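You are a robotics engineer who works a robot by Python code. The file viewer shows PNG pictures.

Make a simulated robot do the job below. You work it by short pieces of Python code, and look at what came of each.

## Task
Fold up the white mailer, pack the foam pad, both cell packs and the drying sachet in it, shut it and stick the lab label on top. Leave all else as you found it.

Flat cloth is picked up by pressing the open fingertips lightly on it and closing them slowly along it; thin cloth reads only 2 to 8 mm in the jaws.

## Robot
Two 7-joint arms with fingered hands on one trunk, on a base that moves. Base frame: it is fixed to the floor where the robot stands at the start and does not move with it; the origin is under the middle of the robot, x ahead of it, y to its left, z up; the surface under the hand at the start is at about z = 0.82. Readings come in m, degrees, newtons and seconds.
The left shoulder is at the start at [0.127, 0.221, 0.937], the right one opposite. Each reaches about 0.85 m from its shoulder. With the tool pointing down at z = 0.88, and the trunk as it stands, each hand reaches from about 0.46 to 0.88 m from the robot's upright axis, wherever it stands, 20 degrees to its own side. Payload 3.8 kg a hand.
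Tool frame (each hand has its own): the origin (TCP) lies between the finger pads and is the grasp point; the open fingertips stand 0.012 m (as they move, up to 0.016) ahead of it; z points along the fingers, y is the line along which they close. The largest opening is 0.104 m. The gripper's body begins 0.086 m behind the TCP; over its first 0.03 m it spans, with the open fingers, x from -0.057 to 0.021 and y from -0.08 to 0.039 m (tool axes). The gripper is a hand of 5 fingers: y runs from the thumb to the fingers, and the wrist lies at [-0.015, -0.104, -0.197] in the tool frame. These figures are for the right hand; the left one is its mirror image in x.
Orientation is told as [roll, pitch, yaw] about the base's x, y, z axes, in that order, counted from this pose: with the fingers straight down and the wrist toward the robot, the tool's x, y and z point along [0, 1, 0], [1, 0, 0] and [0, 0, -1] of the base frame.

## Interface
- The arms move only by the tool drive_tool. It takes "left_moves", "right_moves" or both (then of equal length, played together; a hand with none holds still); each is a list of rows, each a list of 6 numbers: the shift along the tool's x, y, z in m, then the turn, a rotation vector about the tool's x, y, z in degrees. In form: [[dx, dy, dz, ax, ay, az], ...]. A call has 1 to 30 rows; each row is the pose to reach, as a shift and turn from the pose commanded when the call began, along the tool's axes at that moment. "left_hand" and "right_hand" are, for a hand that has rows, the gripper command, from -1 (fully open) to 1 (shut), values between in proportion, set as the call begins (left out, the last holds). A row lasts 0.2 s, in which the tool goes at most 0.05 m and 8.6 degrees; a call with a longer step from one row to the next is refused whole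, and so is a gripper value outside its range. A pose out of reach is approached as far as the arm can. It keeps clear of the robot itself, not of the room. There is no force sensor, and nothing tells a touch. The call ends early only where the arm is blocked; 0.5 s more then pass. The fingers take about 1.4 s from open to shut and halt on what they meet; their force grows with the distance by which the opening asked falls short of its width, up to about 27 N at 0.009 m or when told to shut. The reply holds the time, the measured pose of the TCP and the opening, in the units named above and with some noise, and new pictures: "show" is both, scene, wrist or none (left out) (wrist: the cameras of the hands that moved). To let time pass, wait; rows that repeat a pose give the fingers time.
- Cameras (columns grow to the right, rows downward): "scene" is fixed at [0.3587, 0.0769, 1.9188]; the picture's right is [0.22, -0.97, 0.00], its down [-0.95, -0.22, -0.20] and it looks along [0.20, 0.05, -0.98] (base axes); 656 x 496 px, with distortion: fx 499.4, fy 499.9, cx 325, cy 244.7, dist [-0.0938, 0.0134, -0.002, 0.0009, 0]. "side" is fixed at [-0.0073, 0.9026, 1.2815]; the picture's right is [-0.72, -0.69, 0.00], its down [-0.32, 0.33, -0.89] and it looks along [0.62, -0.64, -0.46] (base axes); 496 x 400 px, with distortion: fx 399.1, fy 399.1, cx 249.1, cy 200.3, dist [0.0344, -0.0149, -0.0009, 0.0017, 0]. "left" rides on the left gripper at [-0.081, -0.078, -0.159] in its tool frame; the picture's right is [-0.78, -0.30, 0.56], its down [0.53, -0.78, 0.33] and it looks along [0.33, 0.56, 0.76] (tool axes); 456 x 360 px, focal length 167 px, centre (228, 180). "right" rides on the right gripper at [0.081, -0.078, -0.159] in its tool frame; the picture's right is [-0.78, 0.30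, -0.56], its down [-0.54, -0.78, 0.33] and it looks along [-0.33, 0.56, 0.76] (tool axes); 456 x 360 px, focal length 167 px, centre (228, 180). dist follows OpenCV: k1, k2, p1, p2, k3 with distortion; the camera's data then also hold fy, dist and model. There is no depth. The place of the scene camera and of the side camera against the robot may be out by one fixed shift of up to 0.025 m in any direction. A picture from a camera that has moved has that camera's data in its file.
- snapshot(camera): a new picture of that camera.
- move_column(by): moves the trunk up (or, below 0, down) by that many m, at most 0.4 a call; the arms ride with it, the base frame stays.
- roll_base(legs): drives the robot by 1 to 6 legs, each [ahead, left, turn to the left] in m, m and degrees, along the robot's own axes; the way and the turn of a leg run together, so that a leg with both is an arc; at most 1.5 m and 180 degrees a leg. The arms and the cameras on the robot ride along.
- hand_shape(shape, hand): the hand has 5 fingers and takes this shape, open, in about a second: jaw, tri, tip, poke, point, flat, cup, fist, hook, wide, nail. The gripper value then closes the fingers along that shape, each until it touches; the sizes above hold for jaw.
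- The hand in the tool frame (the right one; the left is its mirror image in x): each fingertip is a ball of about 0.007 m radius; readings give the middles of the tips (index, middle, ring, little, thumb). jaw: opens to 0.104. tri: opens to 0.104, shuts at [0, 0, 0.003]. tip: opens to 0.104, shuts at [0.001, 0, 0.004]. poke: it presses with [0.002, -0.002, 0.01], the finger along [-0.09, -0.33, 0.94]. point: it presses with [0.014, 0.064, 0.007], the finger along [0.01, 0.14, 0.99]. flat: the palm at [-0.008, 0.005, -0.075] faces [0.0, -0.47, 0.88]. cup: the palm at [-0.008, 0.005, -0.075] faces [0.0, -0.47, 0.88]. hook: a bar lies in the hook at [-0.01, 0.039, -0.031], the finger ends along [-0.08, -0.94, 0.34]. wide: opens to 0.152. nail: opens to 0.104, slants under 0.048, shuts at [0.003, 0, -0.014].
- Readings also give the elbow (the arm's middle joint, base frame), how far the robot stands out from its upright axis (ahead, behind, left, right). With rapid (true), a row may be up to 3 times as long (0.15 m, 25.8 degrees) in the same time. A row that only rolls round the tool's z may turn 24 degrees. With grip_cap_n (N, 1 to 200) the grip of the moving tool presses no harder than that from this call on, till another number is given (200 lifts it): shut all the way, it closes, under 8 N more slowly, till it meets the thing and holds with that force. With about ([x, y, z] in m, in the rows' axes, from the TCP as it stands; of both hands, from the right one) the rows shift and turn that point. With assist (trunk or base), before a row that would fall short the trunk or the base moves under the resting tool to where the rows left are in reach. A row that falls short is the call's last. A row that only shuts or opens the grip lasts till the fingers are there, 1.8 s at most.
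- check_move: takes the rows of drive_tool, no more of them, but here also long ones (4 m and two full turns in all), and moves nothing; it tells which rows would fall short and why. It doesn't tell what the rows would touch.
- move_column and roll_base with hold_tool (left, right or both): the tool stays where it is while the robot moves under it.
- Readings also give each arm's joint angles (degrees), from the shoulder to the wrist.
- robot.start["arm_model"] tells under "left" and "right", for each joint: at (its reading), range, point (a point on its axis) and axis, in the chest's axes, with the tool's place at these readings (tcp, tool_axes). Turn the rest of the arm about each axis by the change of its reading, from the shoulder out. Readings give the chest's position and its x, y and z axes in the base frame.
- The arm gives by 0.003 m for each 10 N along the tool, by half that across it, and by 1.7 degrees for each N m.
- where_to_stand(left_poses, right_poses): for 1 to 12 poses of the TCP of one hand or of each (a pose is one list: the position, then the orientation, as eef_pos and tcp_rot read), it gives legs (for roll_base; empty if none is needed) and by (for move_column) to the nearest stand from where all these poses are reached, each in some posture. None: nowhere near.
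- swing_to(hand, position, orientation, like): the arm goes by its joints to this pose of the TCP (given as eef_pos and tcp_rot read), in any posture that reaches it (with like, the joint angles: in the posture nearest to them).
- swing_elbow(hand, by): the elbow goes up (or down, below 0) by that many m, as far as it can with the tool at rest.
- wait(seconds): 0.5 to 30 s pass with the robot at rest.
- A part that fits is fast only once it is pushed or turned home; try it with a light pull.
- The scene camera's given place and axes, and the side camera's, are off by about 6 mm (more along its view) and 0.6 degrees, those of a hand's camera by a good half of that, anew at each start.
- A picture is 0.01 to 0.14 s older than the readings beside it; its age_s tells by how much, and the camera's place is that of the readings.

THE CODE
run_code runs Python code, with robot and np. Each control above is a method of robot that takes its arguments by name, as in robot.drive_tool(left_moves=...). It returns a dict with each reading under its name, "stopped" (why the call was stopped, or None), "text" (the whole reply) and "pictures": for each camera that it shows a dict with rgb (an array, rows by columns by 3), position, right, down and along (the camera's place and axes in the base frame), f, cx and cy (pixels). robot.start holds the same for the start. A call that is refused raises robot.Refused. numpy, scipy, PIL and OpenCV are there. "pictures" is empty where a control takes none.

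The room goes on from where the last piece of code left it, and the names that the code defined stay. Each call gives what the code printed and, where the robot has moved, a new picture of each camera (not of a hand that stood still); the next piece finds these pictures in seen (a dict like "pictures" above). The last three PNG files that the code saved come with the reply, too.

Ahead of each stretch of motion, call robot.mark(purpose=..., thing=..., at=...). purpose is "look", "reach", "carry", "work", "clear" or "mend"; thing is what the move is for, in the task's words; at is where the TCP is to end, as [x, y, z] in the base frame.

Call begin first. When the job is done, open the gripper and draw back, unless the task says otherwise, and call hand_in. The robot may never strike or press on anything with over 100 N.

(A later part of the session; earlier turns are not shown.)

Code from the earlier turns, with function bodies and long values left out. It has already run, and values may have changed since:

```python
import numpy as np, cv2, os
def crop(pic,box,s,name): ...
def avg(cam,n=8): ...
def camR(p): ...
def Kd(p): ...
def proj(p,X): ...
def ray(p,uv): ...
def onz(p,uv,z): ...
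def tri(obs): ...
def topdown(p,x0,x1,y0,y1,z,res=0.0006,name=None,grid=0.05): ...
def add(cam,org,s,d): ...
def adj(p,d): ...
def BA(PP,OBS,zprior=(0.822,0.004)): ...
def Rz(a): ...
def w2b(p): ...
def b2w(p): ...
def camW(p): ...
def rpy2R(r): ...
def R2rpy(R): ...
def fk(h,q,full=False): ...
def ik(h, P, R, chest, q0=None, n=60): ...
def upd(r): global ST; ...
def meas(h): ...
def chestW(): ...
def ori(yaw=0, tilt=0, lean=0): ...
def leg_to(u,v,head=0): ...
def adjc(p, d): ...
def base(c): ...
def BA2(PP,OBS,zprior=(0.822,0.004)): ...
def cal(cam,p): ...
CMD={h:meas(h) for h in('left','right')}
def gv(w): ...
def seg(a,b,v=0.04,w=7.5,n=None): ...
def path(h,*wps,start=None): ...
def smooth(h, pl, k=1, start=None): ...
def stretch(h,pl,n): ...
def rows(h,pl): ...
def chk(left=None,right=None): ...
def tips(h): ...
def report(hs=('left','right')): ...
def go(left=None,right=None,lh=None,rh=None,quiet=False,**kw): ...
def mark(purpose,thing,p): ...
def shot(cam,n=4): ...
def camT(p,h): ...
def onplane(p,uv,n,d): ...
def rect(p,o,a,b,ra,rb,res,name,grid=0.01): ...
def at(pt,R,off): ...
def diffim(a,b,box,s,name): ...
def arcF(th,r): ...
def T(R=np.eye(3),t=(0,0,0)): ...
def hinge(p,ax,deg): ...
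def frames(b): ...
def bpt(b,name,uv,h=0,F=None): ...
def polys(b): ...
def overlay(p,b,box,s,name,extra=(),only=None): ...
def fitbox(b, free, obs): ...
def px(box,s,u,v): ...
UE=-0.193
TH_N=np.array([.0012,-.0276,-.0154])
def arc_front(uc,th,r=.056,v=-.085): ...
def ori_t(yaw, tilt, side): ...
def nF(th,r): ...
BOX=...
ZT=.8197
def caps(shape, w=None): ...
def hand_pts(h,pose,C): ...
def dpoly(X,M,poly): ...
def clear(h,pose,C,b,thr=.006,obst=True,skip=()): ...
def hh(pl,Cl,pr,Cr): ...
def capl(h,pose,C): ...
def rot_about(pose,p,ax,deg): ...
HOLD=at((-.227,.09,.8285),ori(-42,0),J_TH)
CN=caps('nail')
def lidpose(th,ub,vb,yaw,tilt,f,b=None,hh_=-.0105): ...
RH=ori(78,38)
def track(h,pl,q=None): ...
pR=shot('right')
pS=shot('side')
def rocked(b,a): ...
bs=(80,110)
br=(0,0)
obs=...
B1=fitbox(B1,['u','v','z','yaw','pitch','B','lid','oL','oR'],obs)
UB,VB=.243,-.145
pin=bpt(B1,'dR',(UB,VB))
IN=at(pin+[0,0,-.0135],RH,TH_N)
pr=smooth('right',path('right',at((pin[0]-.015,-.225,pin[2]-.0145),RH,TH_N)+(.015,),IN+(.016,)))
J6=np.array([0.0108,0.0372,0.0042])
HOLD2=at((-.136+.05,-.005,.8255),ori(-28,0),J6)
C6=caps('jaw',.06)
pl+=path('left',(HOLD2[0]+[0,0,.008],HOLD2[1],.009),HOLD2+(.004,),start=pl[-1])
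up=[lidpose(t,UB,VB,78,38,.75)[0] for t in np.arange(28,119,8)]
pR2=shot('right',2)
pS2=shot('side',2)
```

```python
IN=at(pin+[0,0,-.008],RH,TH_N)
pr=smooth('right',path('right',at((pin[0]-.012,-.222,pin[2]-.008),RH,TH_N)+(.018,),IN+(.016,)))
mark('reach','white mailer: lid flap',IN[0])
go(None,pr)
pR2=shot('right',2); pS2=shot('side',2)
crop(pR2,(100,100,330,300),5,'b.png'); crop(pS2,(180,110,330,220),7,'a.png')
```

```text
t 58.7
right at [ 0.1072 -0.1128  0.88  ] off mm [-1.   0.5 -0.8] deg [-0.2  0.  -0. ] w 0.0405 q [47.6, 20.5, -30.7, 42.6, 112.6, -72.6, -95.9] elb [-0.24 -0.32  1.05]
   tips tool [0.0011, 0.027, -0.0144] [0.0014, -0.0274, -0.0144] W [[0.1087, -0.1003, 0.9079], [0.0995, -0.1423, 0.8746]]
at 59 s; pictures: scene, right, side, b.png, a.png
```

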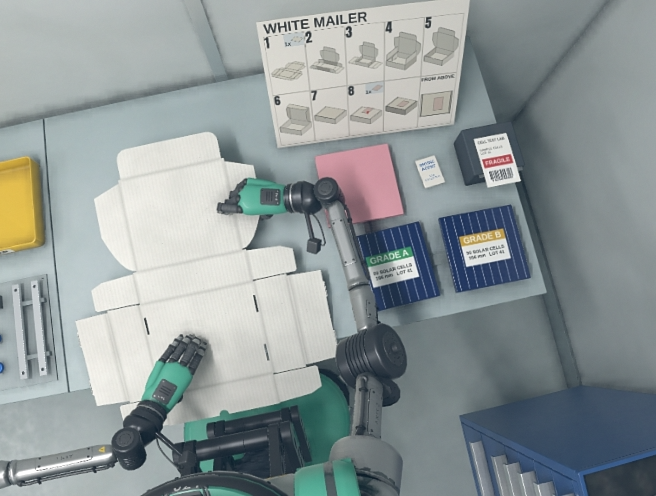

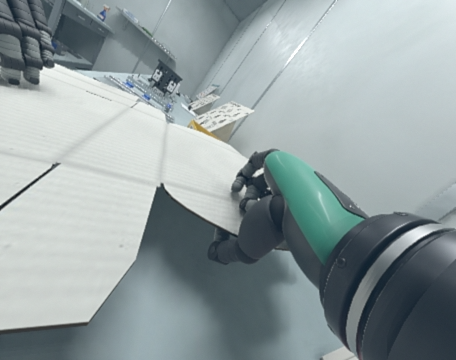

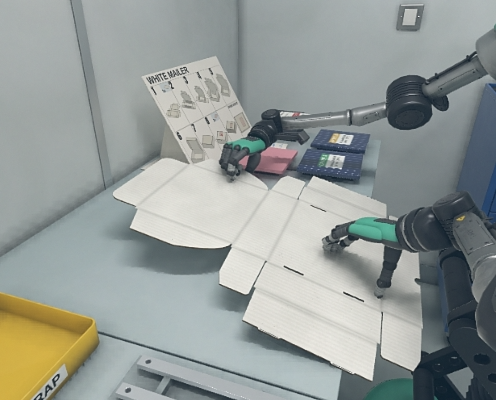

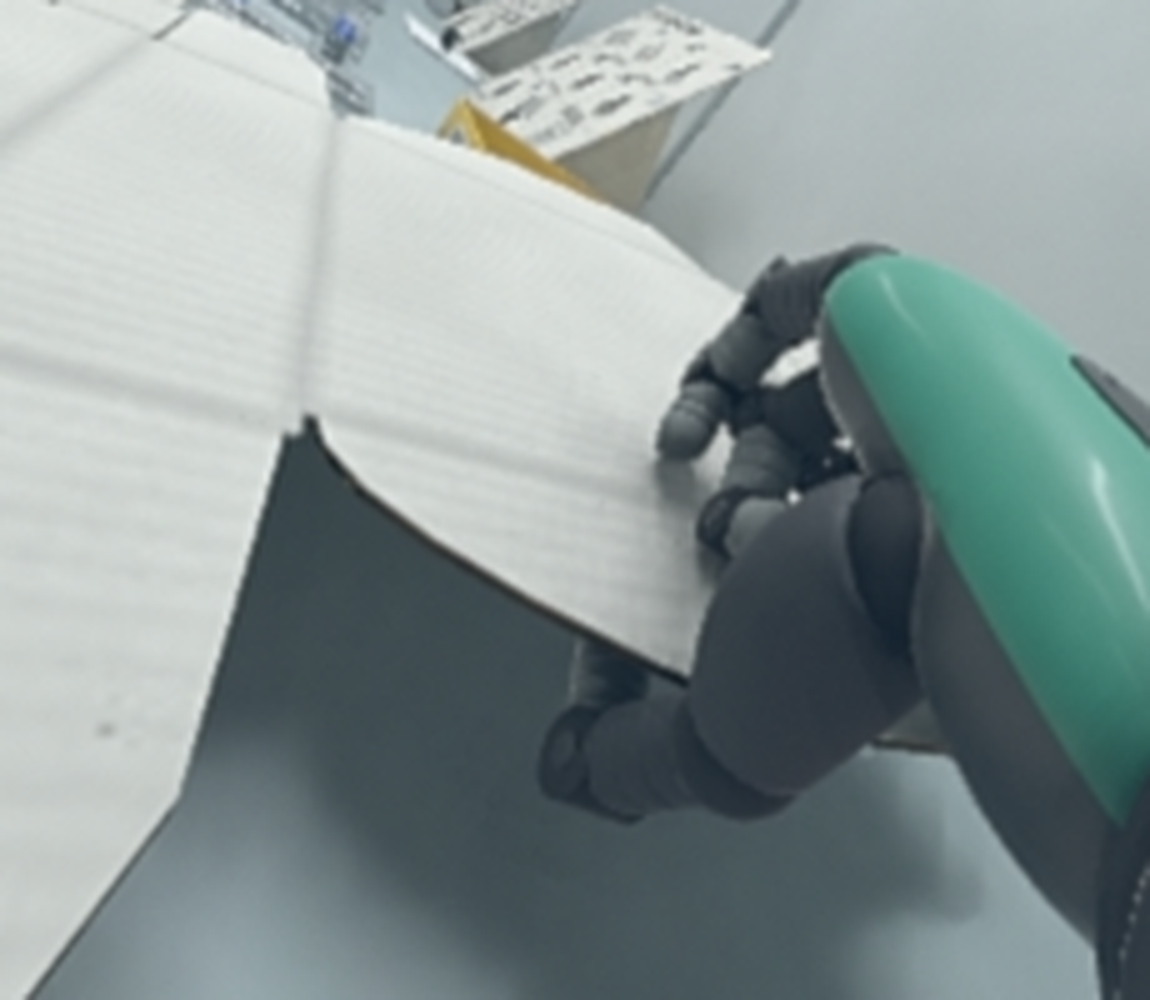

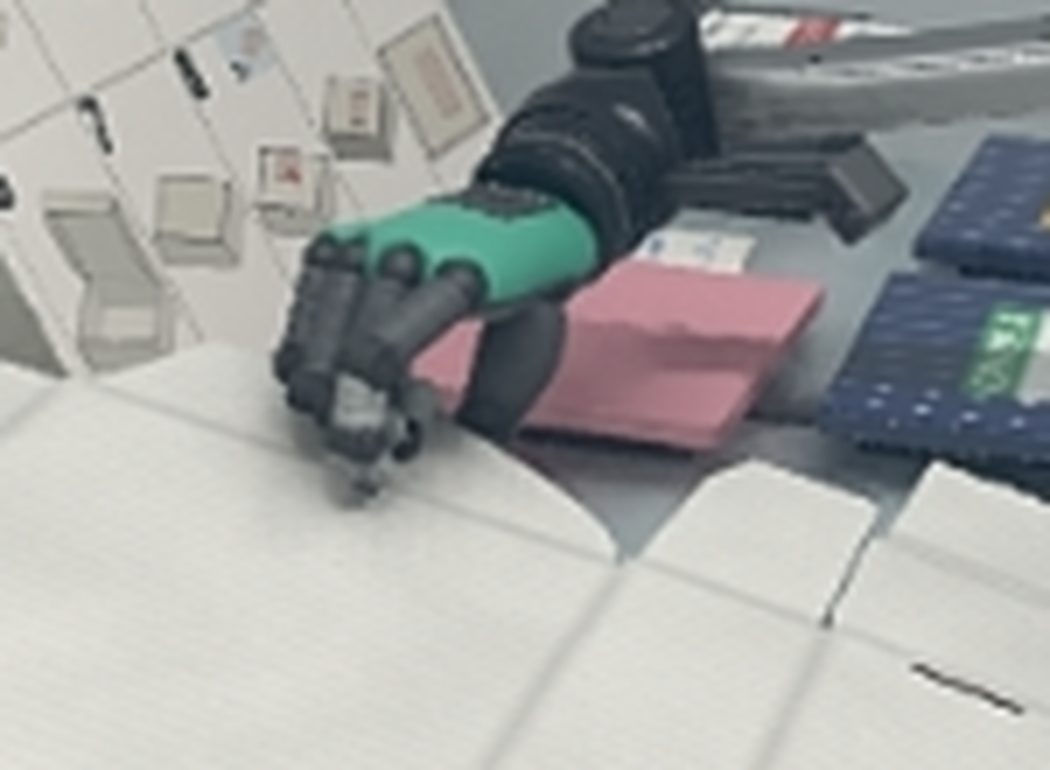

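```python
VB=-.141; UB=.246
HOLD2=at((-.136+.038,-.005,.8255),ori(-22,0),J6)
r13=rot_about(HOLD,(UE,0,ZT),(0,-1,0),12)
pl=smooth('left',path('left',(r13[0]+[0,0,.010],r13[1],.005),(HOLD2[0]+[0,0,.042],ori(-22,4),.02)))
n0=len(pl)
pl+=path('left',(HOLD2[0]+[0,0,.008],HOLD2[1],.008),HOLD2+(.003,),start=pl[-1])
pr=path('right',(CMD['right'][0]+[0,.003,.002],None,1,7,n0),lidpose(26,UB,VB,78,38,.75)[0]+(1,7,len(pl)-n0))
mark('work','white mailer: hold the floor panel flat and raise the back wall',pr[-1][0])
go(pl,pr,lh=gv(.06)); print(tips('left').round(4))
pR=shot('right',2); pS=shot('side',2)
B1=dict(BOX,B=26)
overlay(pS,B1,(80,80,450,400),3.3,'a.png'); overlay(pR,B1,(0,0,456,360),2.8,'b.png')
```

```text
t 62.4
left at [-0.1344 -0.0011  0.8349] off mm [ 2.2 -0.1  5.2] deg [-0.4 -0.4 -0. ] w 0.0616 q [53.6, 40.1, -92.6, 125.1, 13.0, -71.6, 73.4] elb [-0.26  0.38  1.08]
   tips tool [-0.0066, 0.0371, 0.0036] [0.0001, -0.0383, 0.0034] W [[-0.1024, -0.0212, 0.8316], [-0.1698, 0.0133, 0.8312]]
right at [ 0.1065 -0.1086  0.8808] off mm [ 0.4 -0.7 -1.7] deg [ 0.1 -0.2 -0.1] w 0.0411 q [37.6, 21.9, -24.7, 55.3, 113.4, -67.0, -113.0] elb [-0.28 -0.33  1.02]
   tips tool [0.0011, 0.027, -0.0144] [0.0035, -0.0282, -0.0146] W [[0.0985, -0.0963, 0.9077], [0.0991, -0.1384, 0.8719]]
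[[-0.1024 -0.0212  0.8316]
 [-0.0965 -0.0051  0.8312]
 [-0.0888  0.0093  0.8339]
 [-0.0825  0.024   0.8474]
 [-0.1698  0.0133  0.8312]]
at 62 s; pictures: scene, right, left, side, a.png, b.png
```

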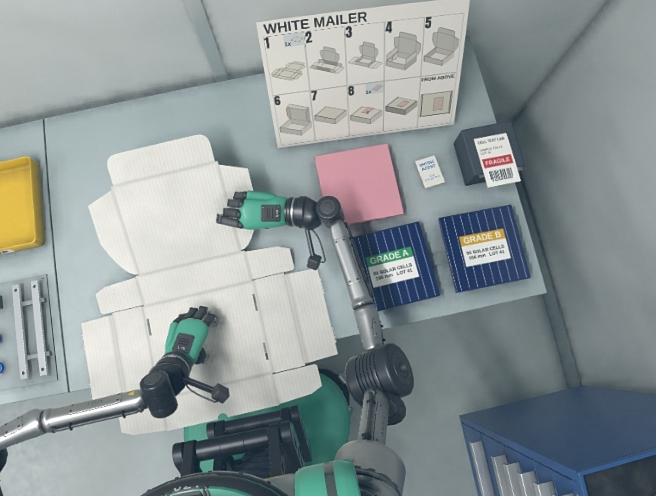

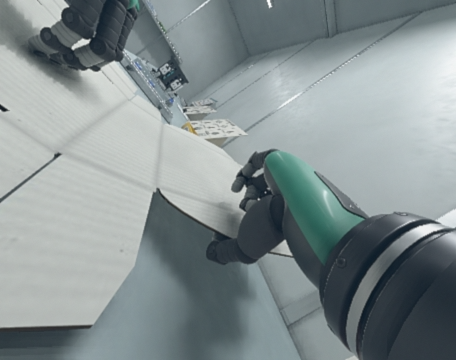

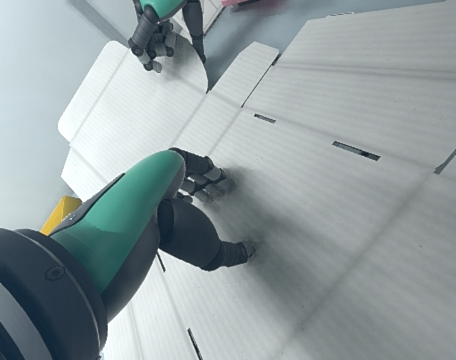

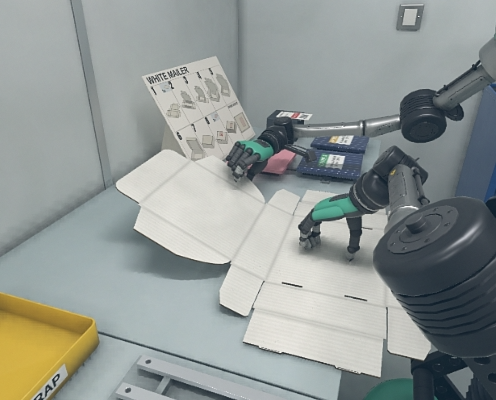

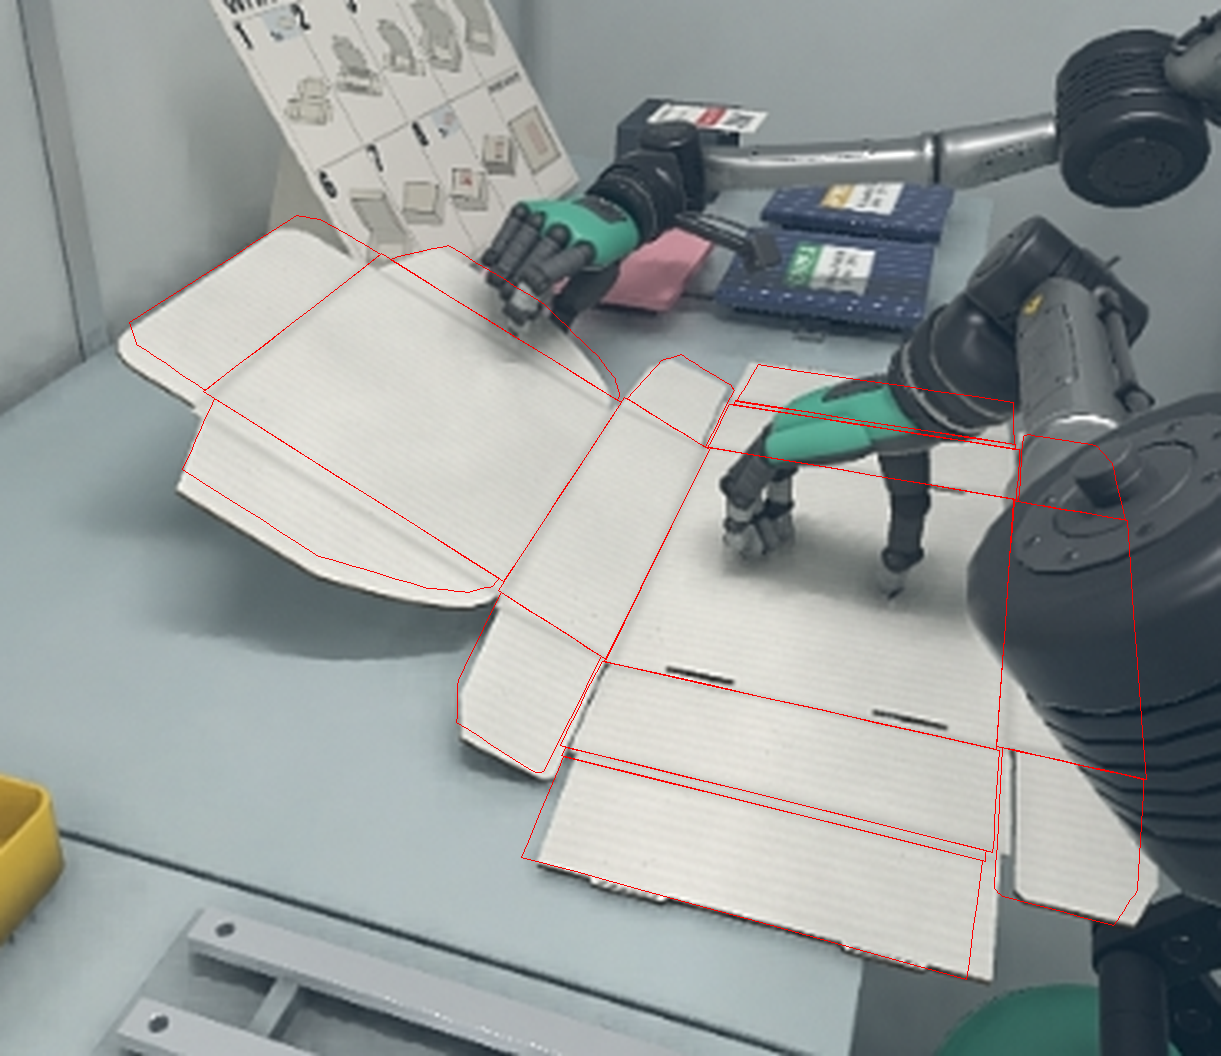

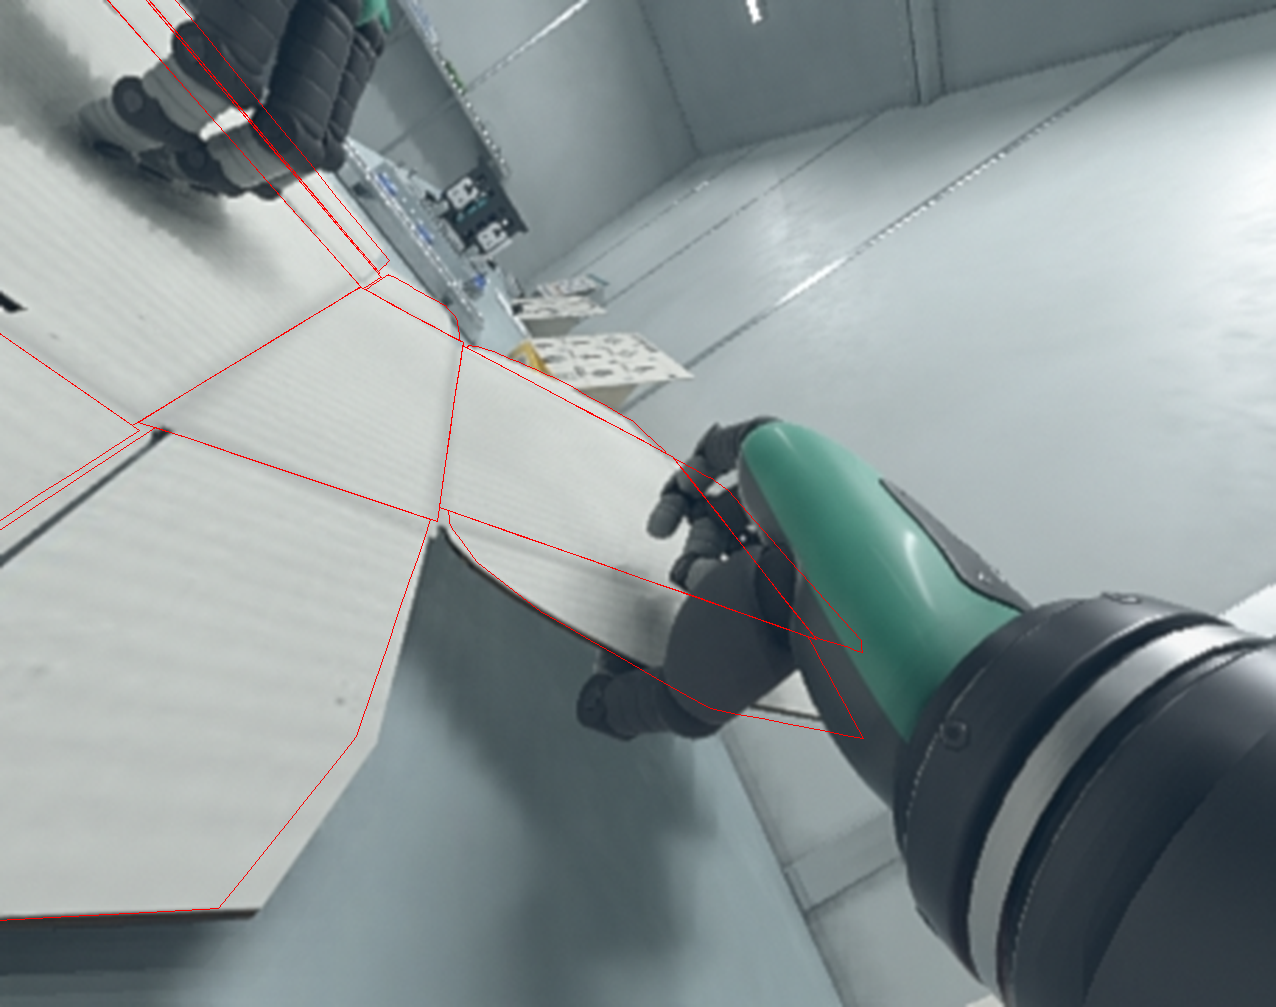

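```python
bs=(80,80)
obs=[(pS,'dL',(.3426,.1748),px(bs,3.3,177,488)),(pS,'eBL',(.1527,.2197),px(bs,3.3,461,736)),(pS,'iL',(.096,.2685),px(bs,3.3,539,862)),(pS,'iL',(-.096,.2685),px(bs,3.3,993,978)),(pS,'base',(.1035,.124),px(bs,3.3,607,664)),(pS,'lid',(.173,.114),px(bs,3.3,497,594)),
(pR,'eBR',(.1527,-.2197),px(br,2.8,257,910)),(pR,'lid',(.173,-.114),px(br,2.8,442,527)),(pR,'base',(.1035,-.124),px(br,2.8,165,431))]
B1=fitbox(B1,['u','v','yaw','B','lid'],obs)
BOX.update(u=B1['u'],v=B1['v'],yaw=B1['yaw'])
pr=[lidpose(t,UB,VB,78,38,.75)[0] for t in np.linspace(31,66,6)]
mark('work','white mailer: raise the back wall',pr[-1][0])
go(None,pr); report(('left',))
pR=shot('right',2); pS=shot('side',2)
B1=dict(BOX,B=63,lid=2)
overlay(pS,B1,(80,40,450,400),3,'a.png'); overlay(pR,B1,(0,0,456,360),2.6,'b.png')
```

```text
{'u': -0.1365, 'v': 0.001, 'yaw': 1.8319, 'B': 19.2448, 'lid': 7.0802} res [ 1.1  0.4  0.7  0.5 -0.3  0.7 -1.5 -0.1  0.3 -0.1  0.8  0.4 -0.  -0.6
 -0.6  0.1 -0.8  2.1]
t 64.2
right at [ 0.0388 -0.1051  0.9568] off mm [-0.2 -0.9 -1.4] deg [-0.1 -0.2 -0.1] w 0.0417 q [14.7, 29.1, -14.1, 91.7, 116.2, -58.2, -130.9] elb [-0.37 -0.37  0.99]
   tips tool [0.0011, 0.027, -0.0144] [0.0041, -0.0274, -0.016] W [[0.0185, -0.0926, 0.976], [0.0352, -0.135, 0.946]]
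left at [-1.331e-01 -2.000e-04  8.350e-01] off mm [3.4 0.9 5.3] deg [-0.2 -0.2  0.2] w 0.0605 q [53.6, 40.0, -92.6, 125.0, 13.1, -71.8, 73.4] elb [-0.26  0.38  1.08]
   tips tool [-0.0066, 0.0371, 0.0036] [0.0001, -0.0383, 0.0034] W [[-0.1011, -0.0201, 0.8316], [-0.1686, 0.0141, 0.8314]]
at 64 s; pictures: scene, right, side, a.png, b.png
```

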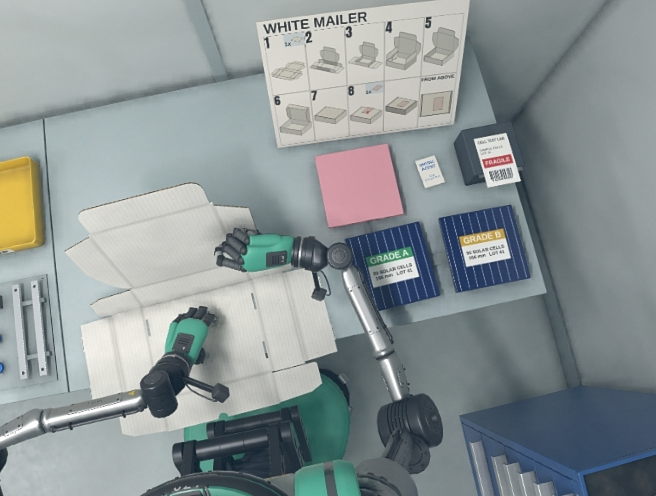

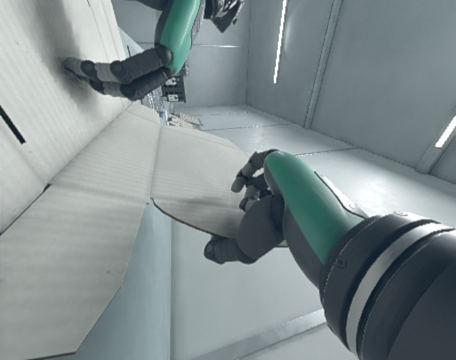

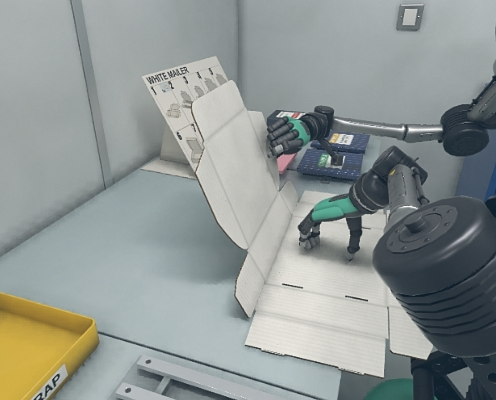

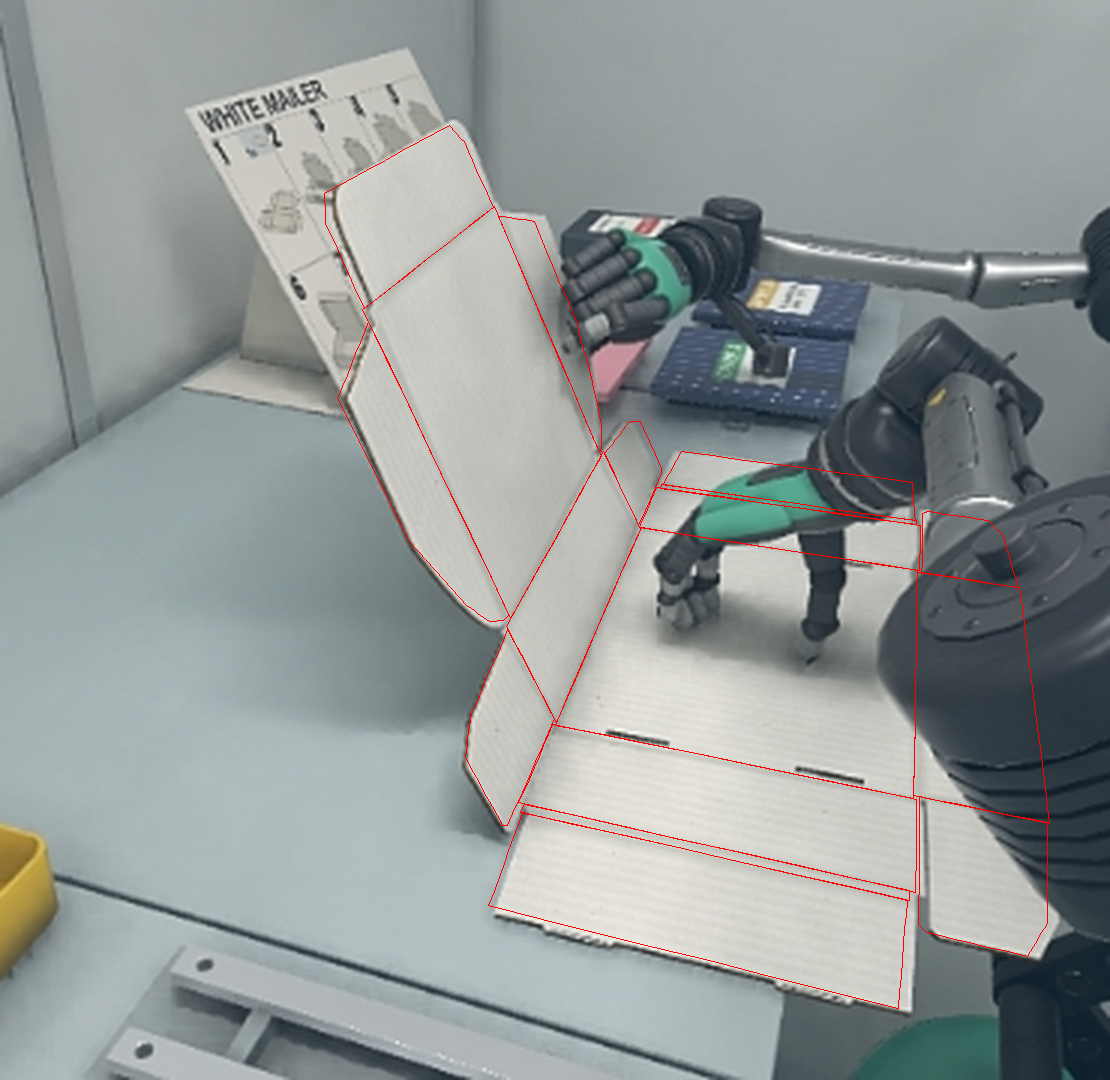

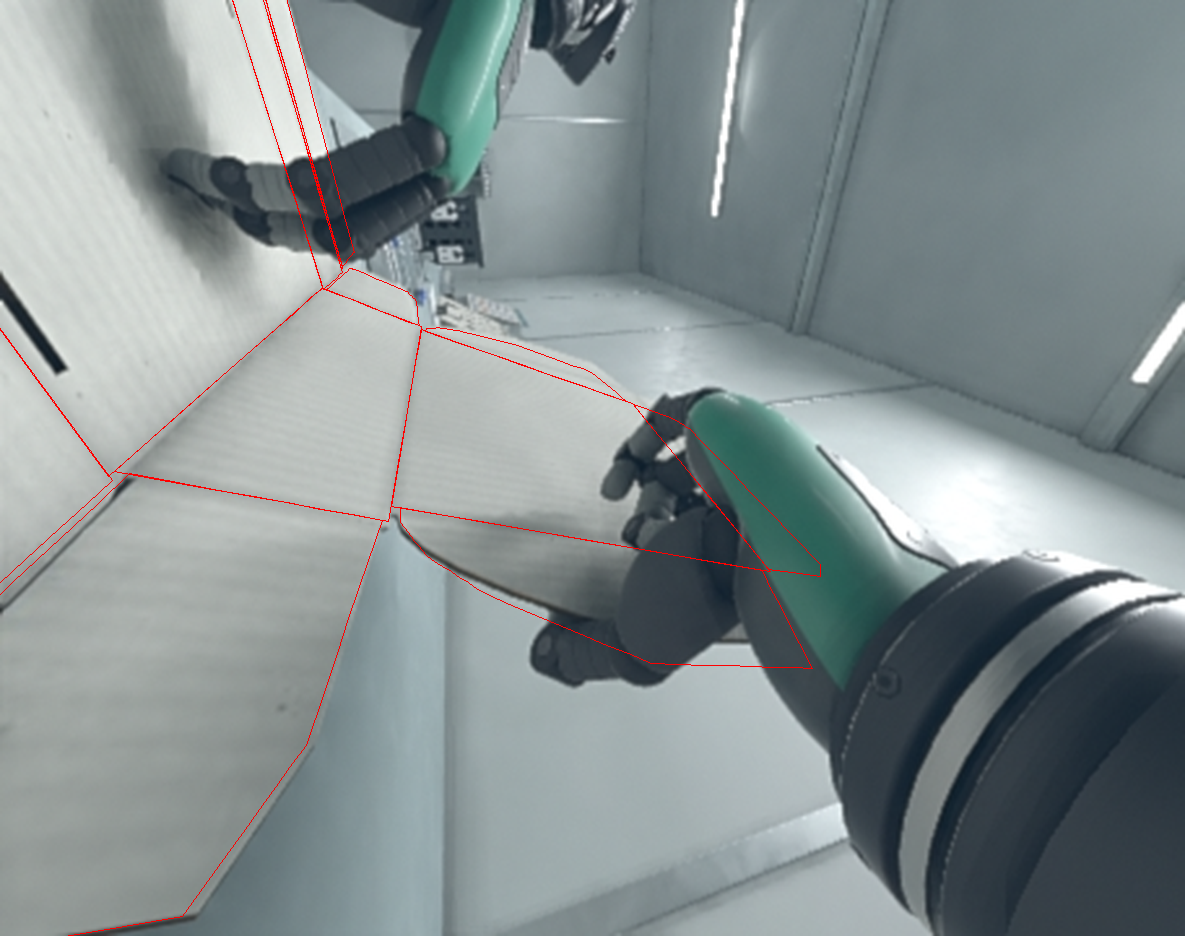

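```python
BOX.update(yaw=2.2)
ps,b=lidpose(111,UB,VB,78,38,.72); print(clear('left',meas('left'),C6,dict(b,B=107,lid=6),skip=('base',),obst=False,thr=.02),clear('right',ps,CN,b))
pr=[lidpose(t,UB,VB,78,38,f)[0] for t,f in zip(np.linspace(73,111,6),np.linspace(.75,.72,6))]
mark('work','white mailer: raise the back wall',pr[-1][0])
go(None,pr); report(('left',))
pR=shot('right',2); pS=shot('side',2)
B1=dict(BOX,B=107,lid=6)
overlay(pS,B1,(130,20,496,400),3,'a.png'); overlay(pR,B1,(0,0,456,360),2.6,'b.png')
```

```text
{'ring/B': 12, 'middle/B': 16, 'little/B': 10, 'palm/lid': 13, 'ring/lid': 13, 'middle/lid': 17, 'little/lid': 10} {'index/lid': 4, 'curled/lid': 6, 'thumb/dR': -5, 'curled/dR': -4}
t 66.0
right at [-0.0744 -0.1084  0.9678] off mm [ 0.7 -1.1 -0.8] deg [ 0.4 -0.5 -0. ] w 0.0418 q [-12.4, 23.8, -0.6, 110.0, 121.6, -64.7, -169.0] elb [-0.49 -0.35  0.97]
   tips tool [0.0011, 0.027, -0.0144] [0.0047, -0.0293, -0.0152] W [[-0.1017, -0.096, 0.974], [-0.0703, -0.1391, 0.9554]]
left at [-0.1365 -0.001   0.8363] off mm [0.  0.1 6.6] deg [-0.3 -0.1 -0.2] w 0.0594 q [53.7, 40.2, -92.6, 125.3, 13.2, -71.6, 73.2] elb [-0.26  0.38  1.08]
   tips tool [-0.0066, 0.0356, 0.0035] [0.001, -0.0389, 0.0035] W [[-0.106, -0.0206, 0.8329], [-0.1721, 0.0146, 0.8327]]
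at 66 s; pictures: scene, right, side, a.png, b.png
```

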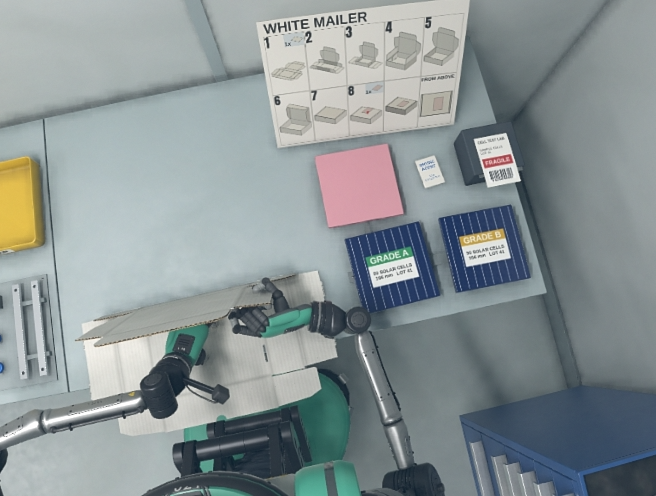

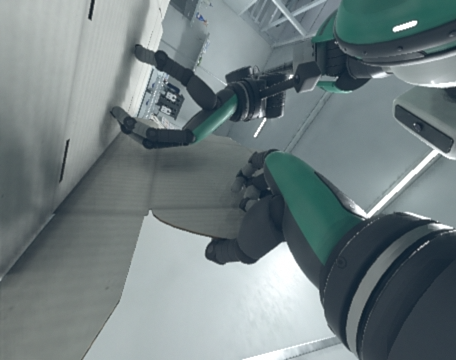

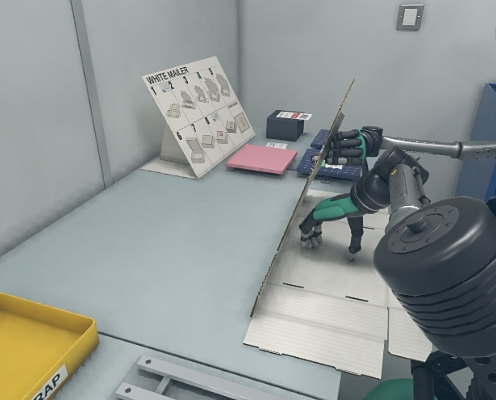

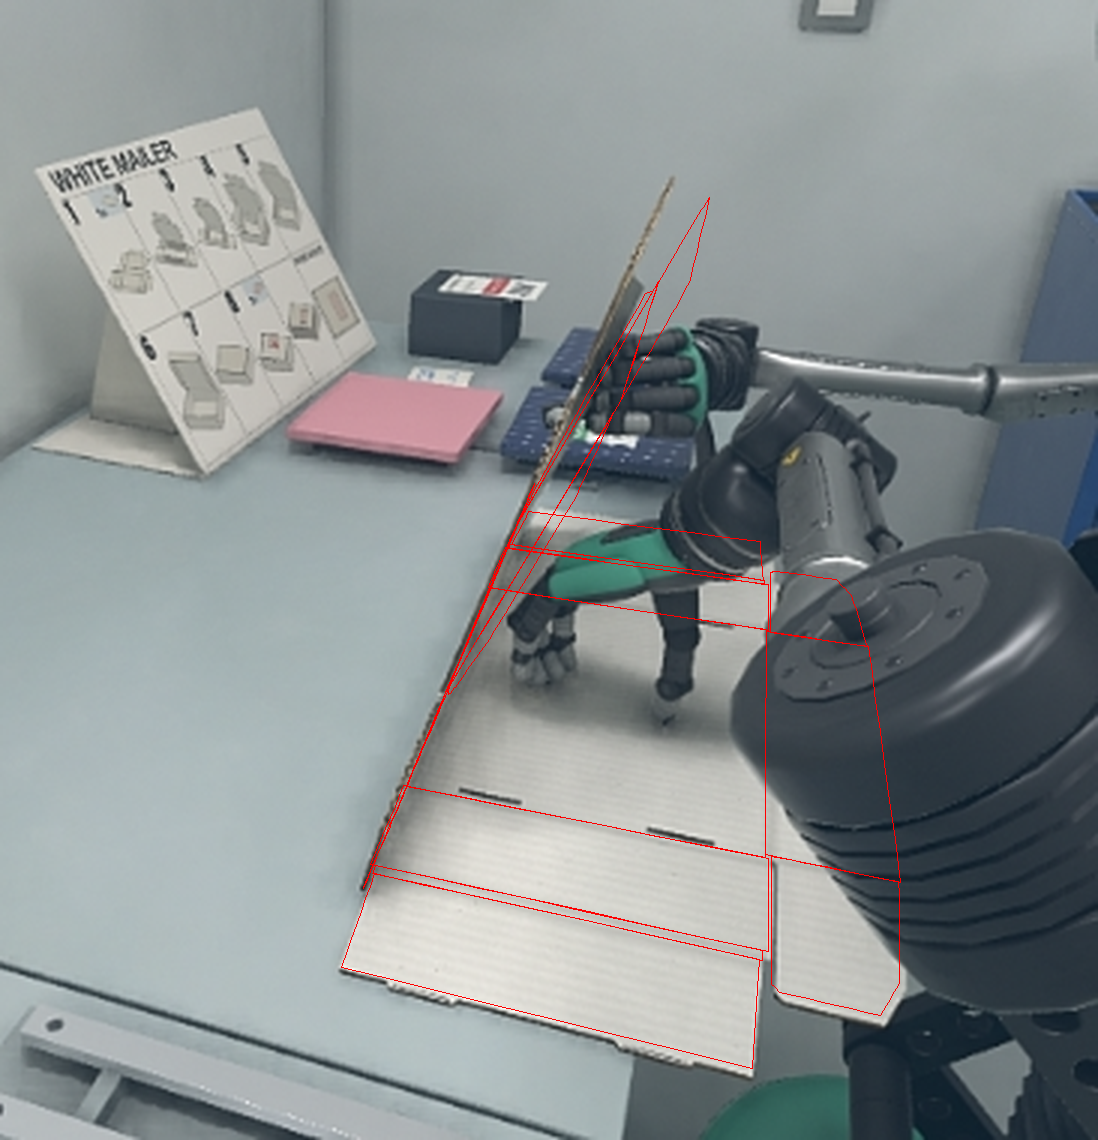

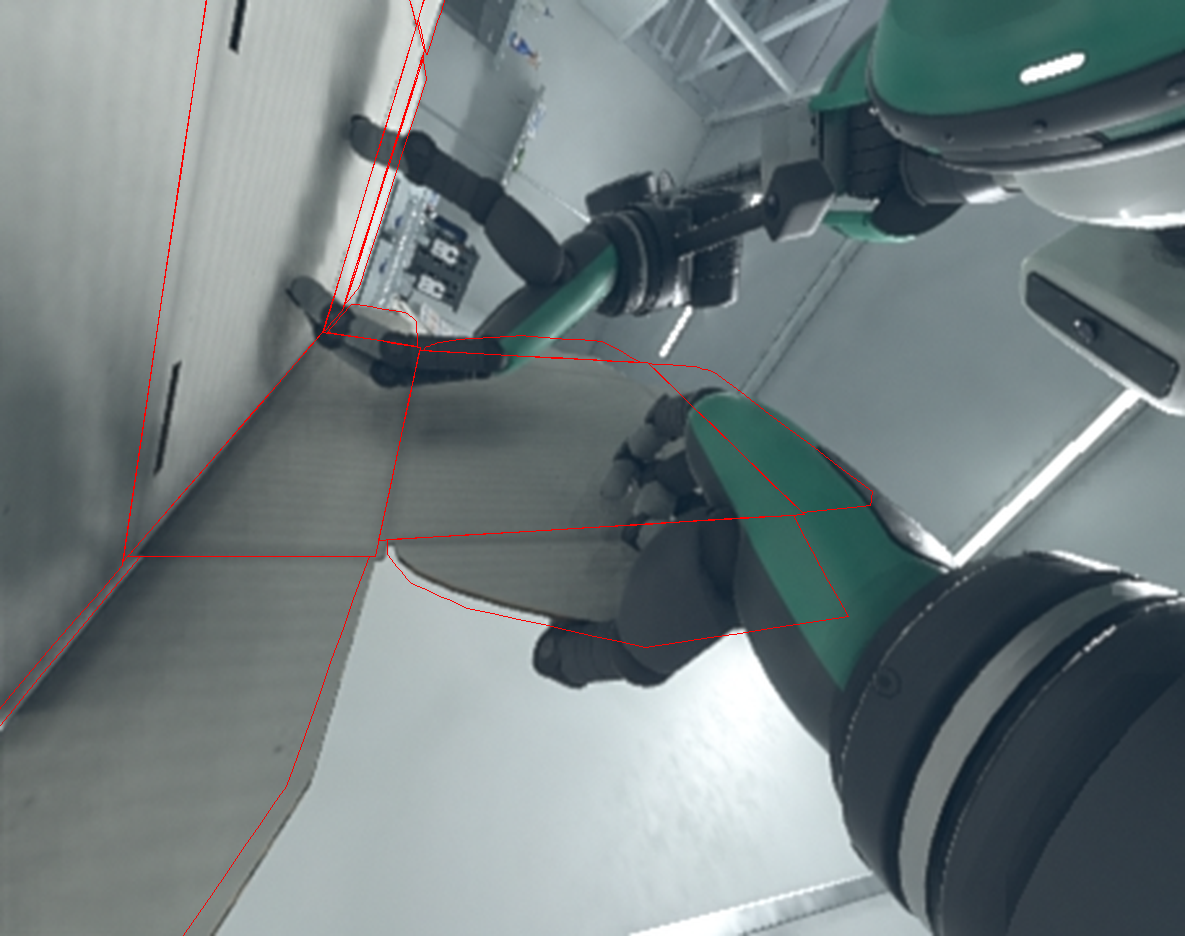

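```python
pr=[lidpose(t,UB,VB,78,38,f)[0] for t,f in zip((106,99,92),(.74,.77,.8))]
mark('clear','white mailer: back wall',pr[-1][0])
go(None,pr)
pR=shot('right',2); pS=shot('side',2)
B1=dict(BOX,B=90,lid=0)
overlay(pS,B1,(130,20,496,400),3,'a.png'); overlay(pR,B1,(0,0,456,360),2.6,'b.png')
```

```text
t 67.2
right at [-0.0271 -0.1069  0.9744] off mm [-0.4 -1.4 -0.6] deg [ 0.1 -0.2  0.4] w 0.041 q [-2.1, 25.9, -5.0, 104.1, 120.7, -61.9, -159.2] elb [-0.45 -0.35  0.97]
   tips tool [0.0011, 0.027, -0.0144] [0.0048, -0.0267, -0.0163] W [[-0.0536, -0.0947, 0.9837], [-0.0266, -0.1363, 0.9626]]
at 67 s; pictures: scene, right, side, a.png, b.png
```

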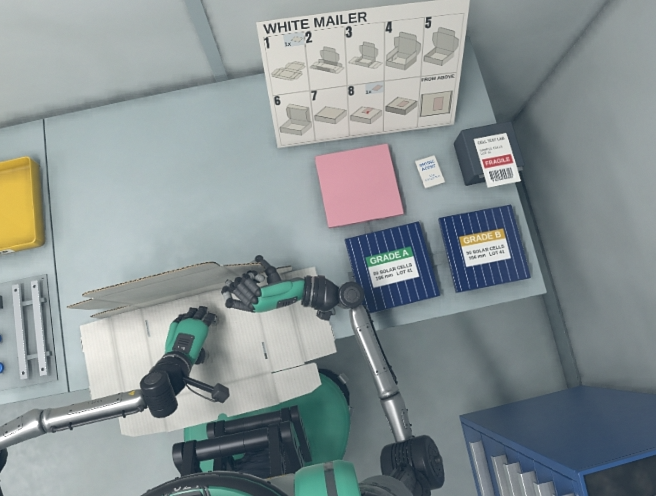

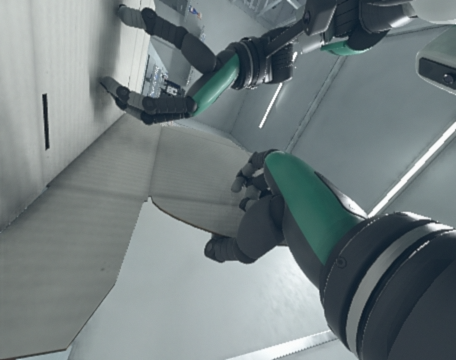

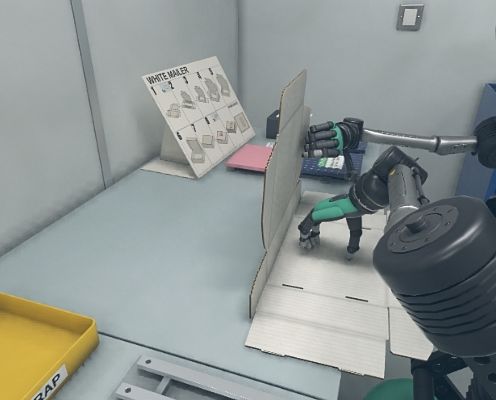

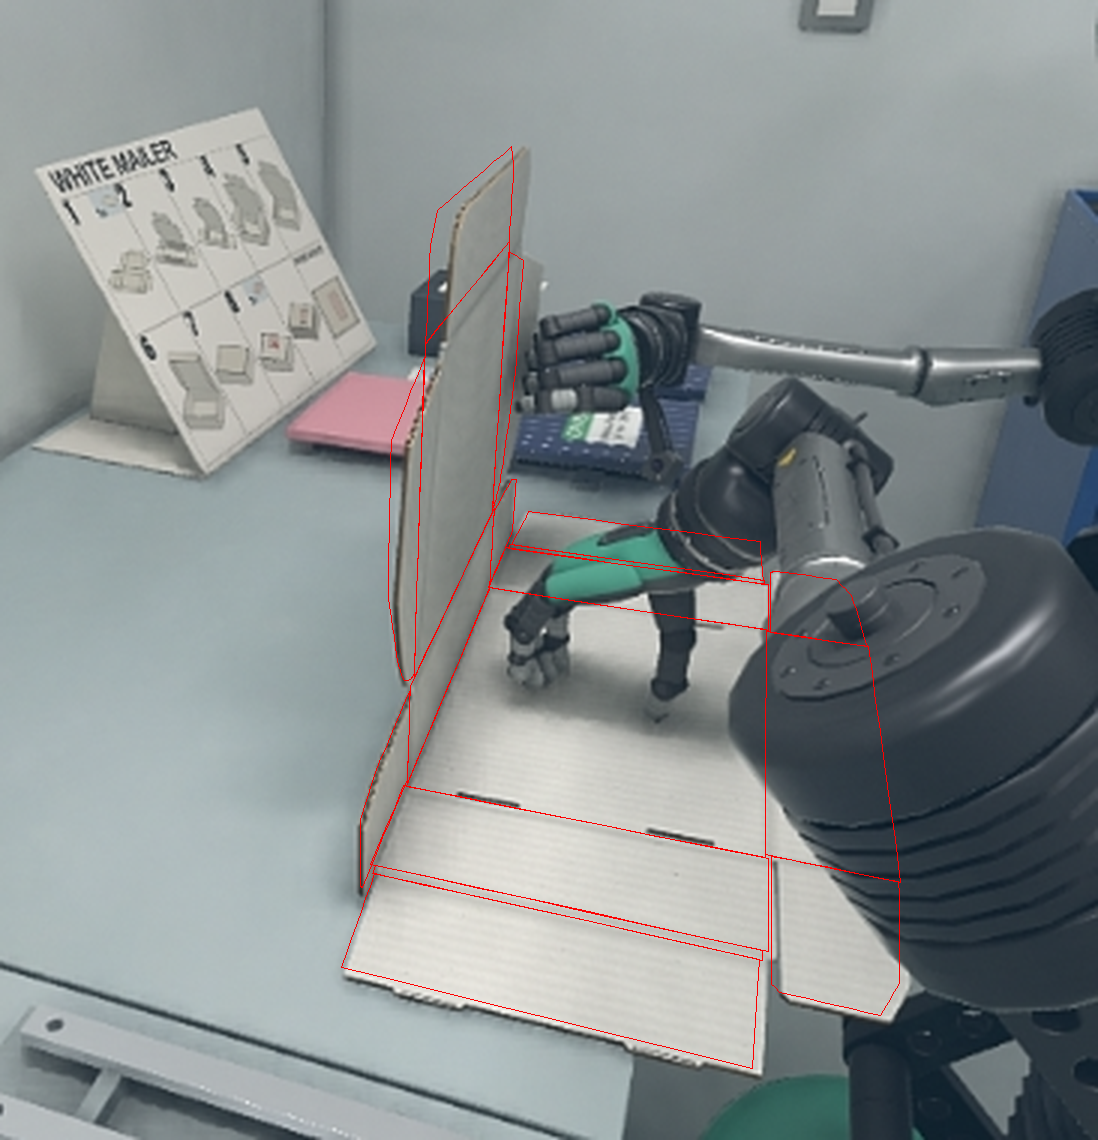

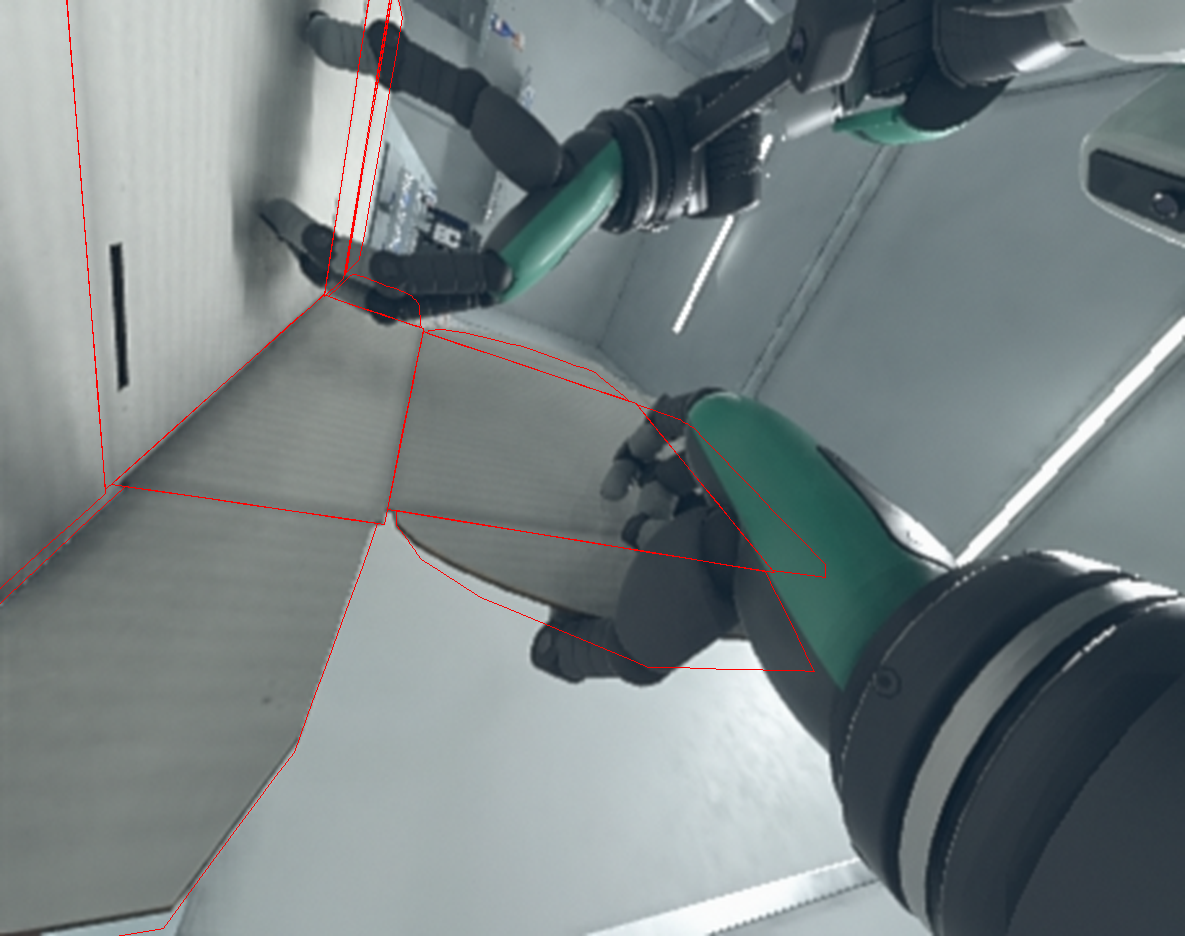

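```python
pr=[lidpose(t,UB,VB,78,38,f)[0] for t,f in zip((86,79),(.83,.87))]
mark('clear','white mailer: back wall',pr[-1][0])
go(None,pr)
pR=shot('right',2); pS=shot('side',2)
B1=dict(BOX,B=79,lid=1)
overlay(pS,B1,(130,20,496,400),3,'a.png'); overlay(pR,B1,(0,0,456,360),2.6,'b.png')
```

```text
t 68.1
right at [ 0.0061 -0.1043  0.9702] off mm [-0.3 -0.1 -0. ] deg [ 0.1 -0.5  0.4] w 0.0417 q [5.0, 25.7, -7.8, 98.1, 119.2, -61.4, -153.4] elb [-0.42 -0.35  0.97]
   tips tool [0.0011, 0.027, -0.0144] [0.0037, -0.0273, -0.0159] W [[-0.0196, -0.0921, 0.9815], [0.0067, -0.1341, 0.9591]]
at 68 s; pictures: scene, right, left, side, a.png, b.png
```

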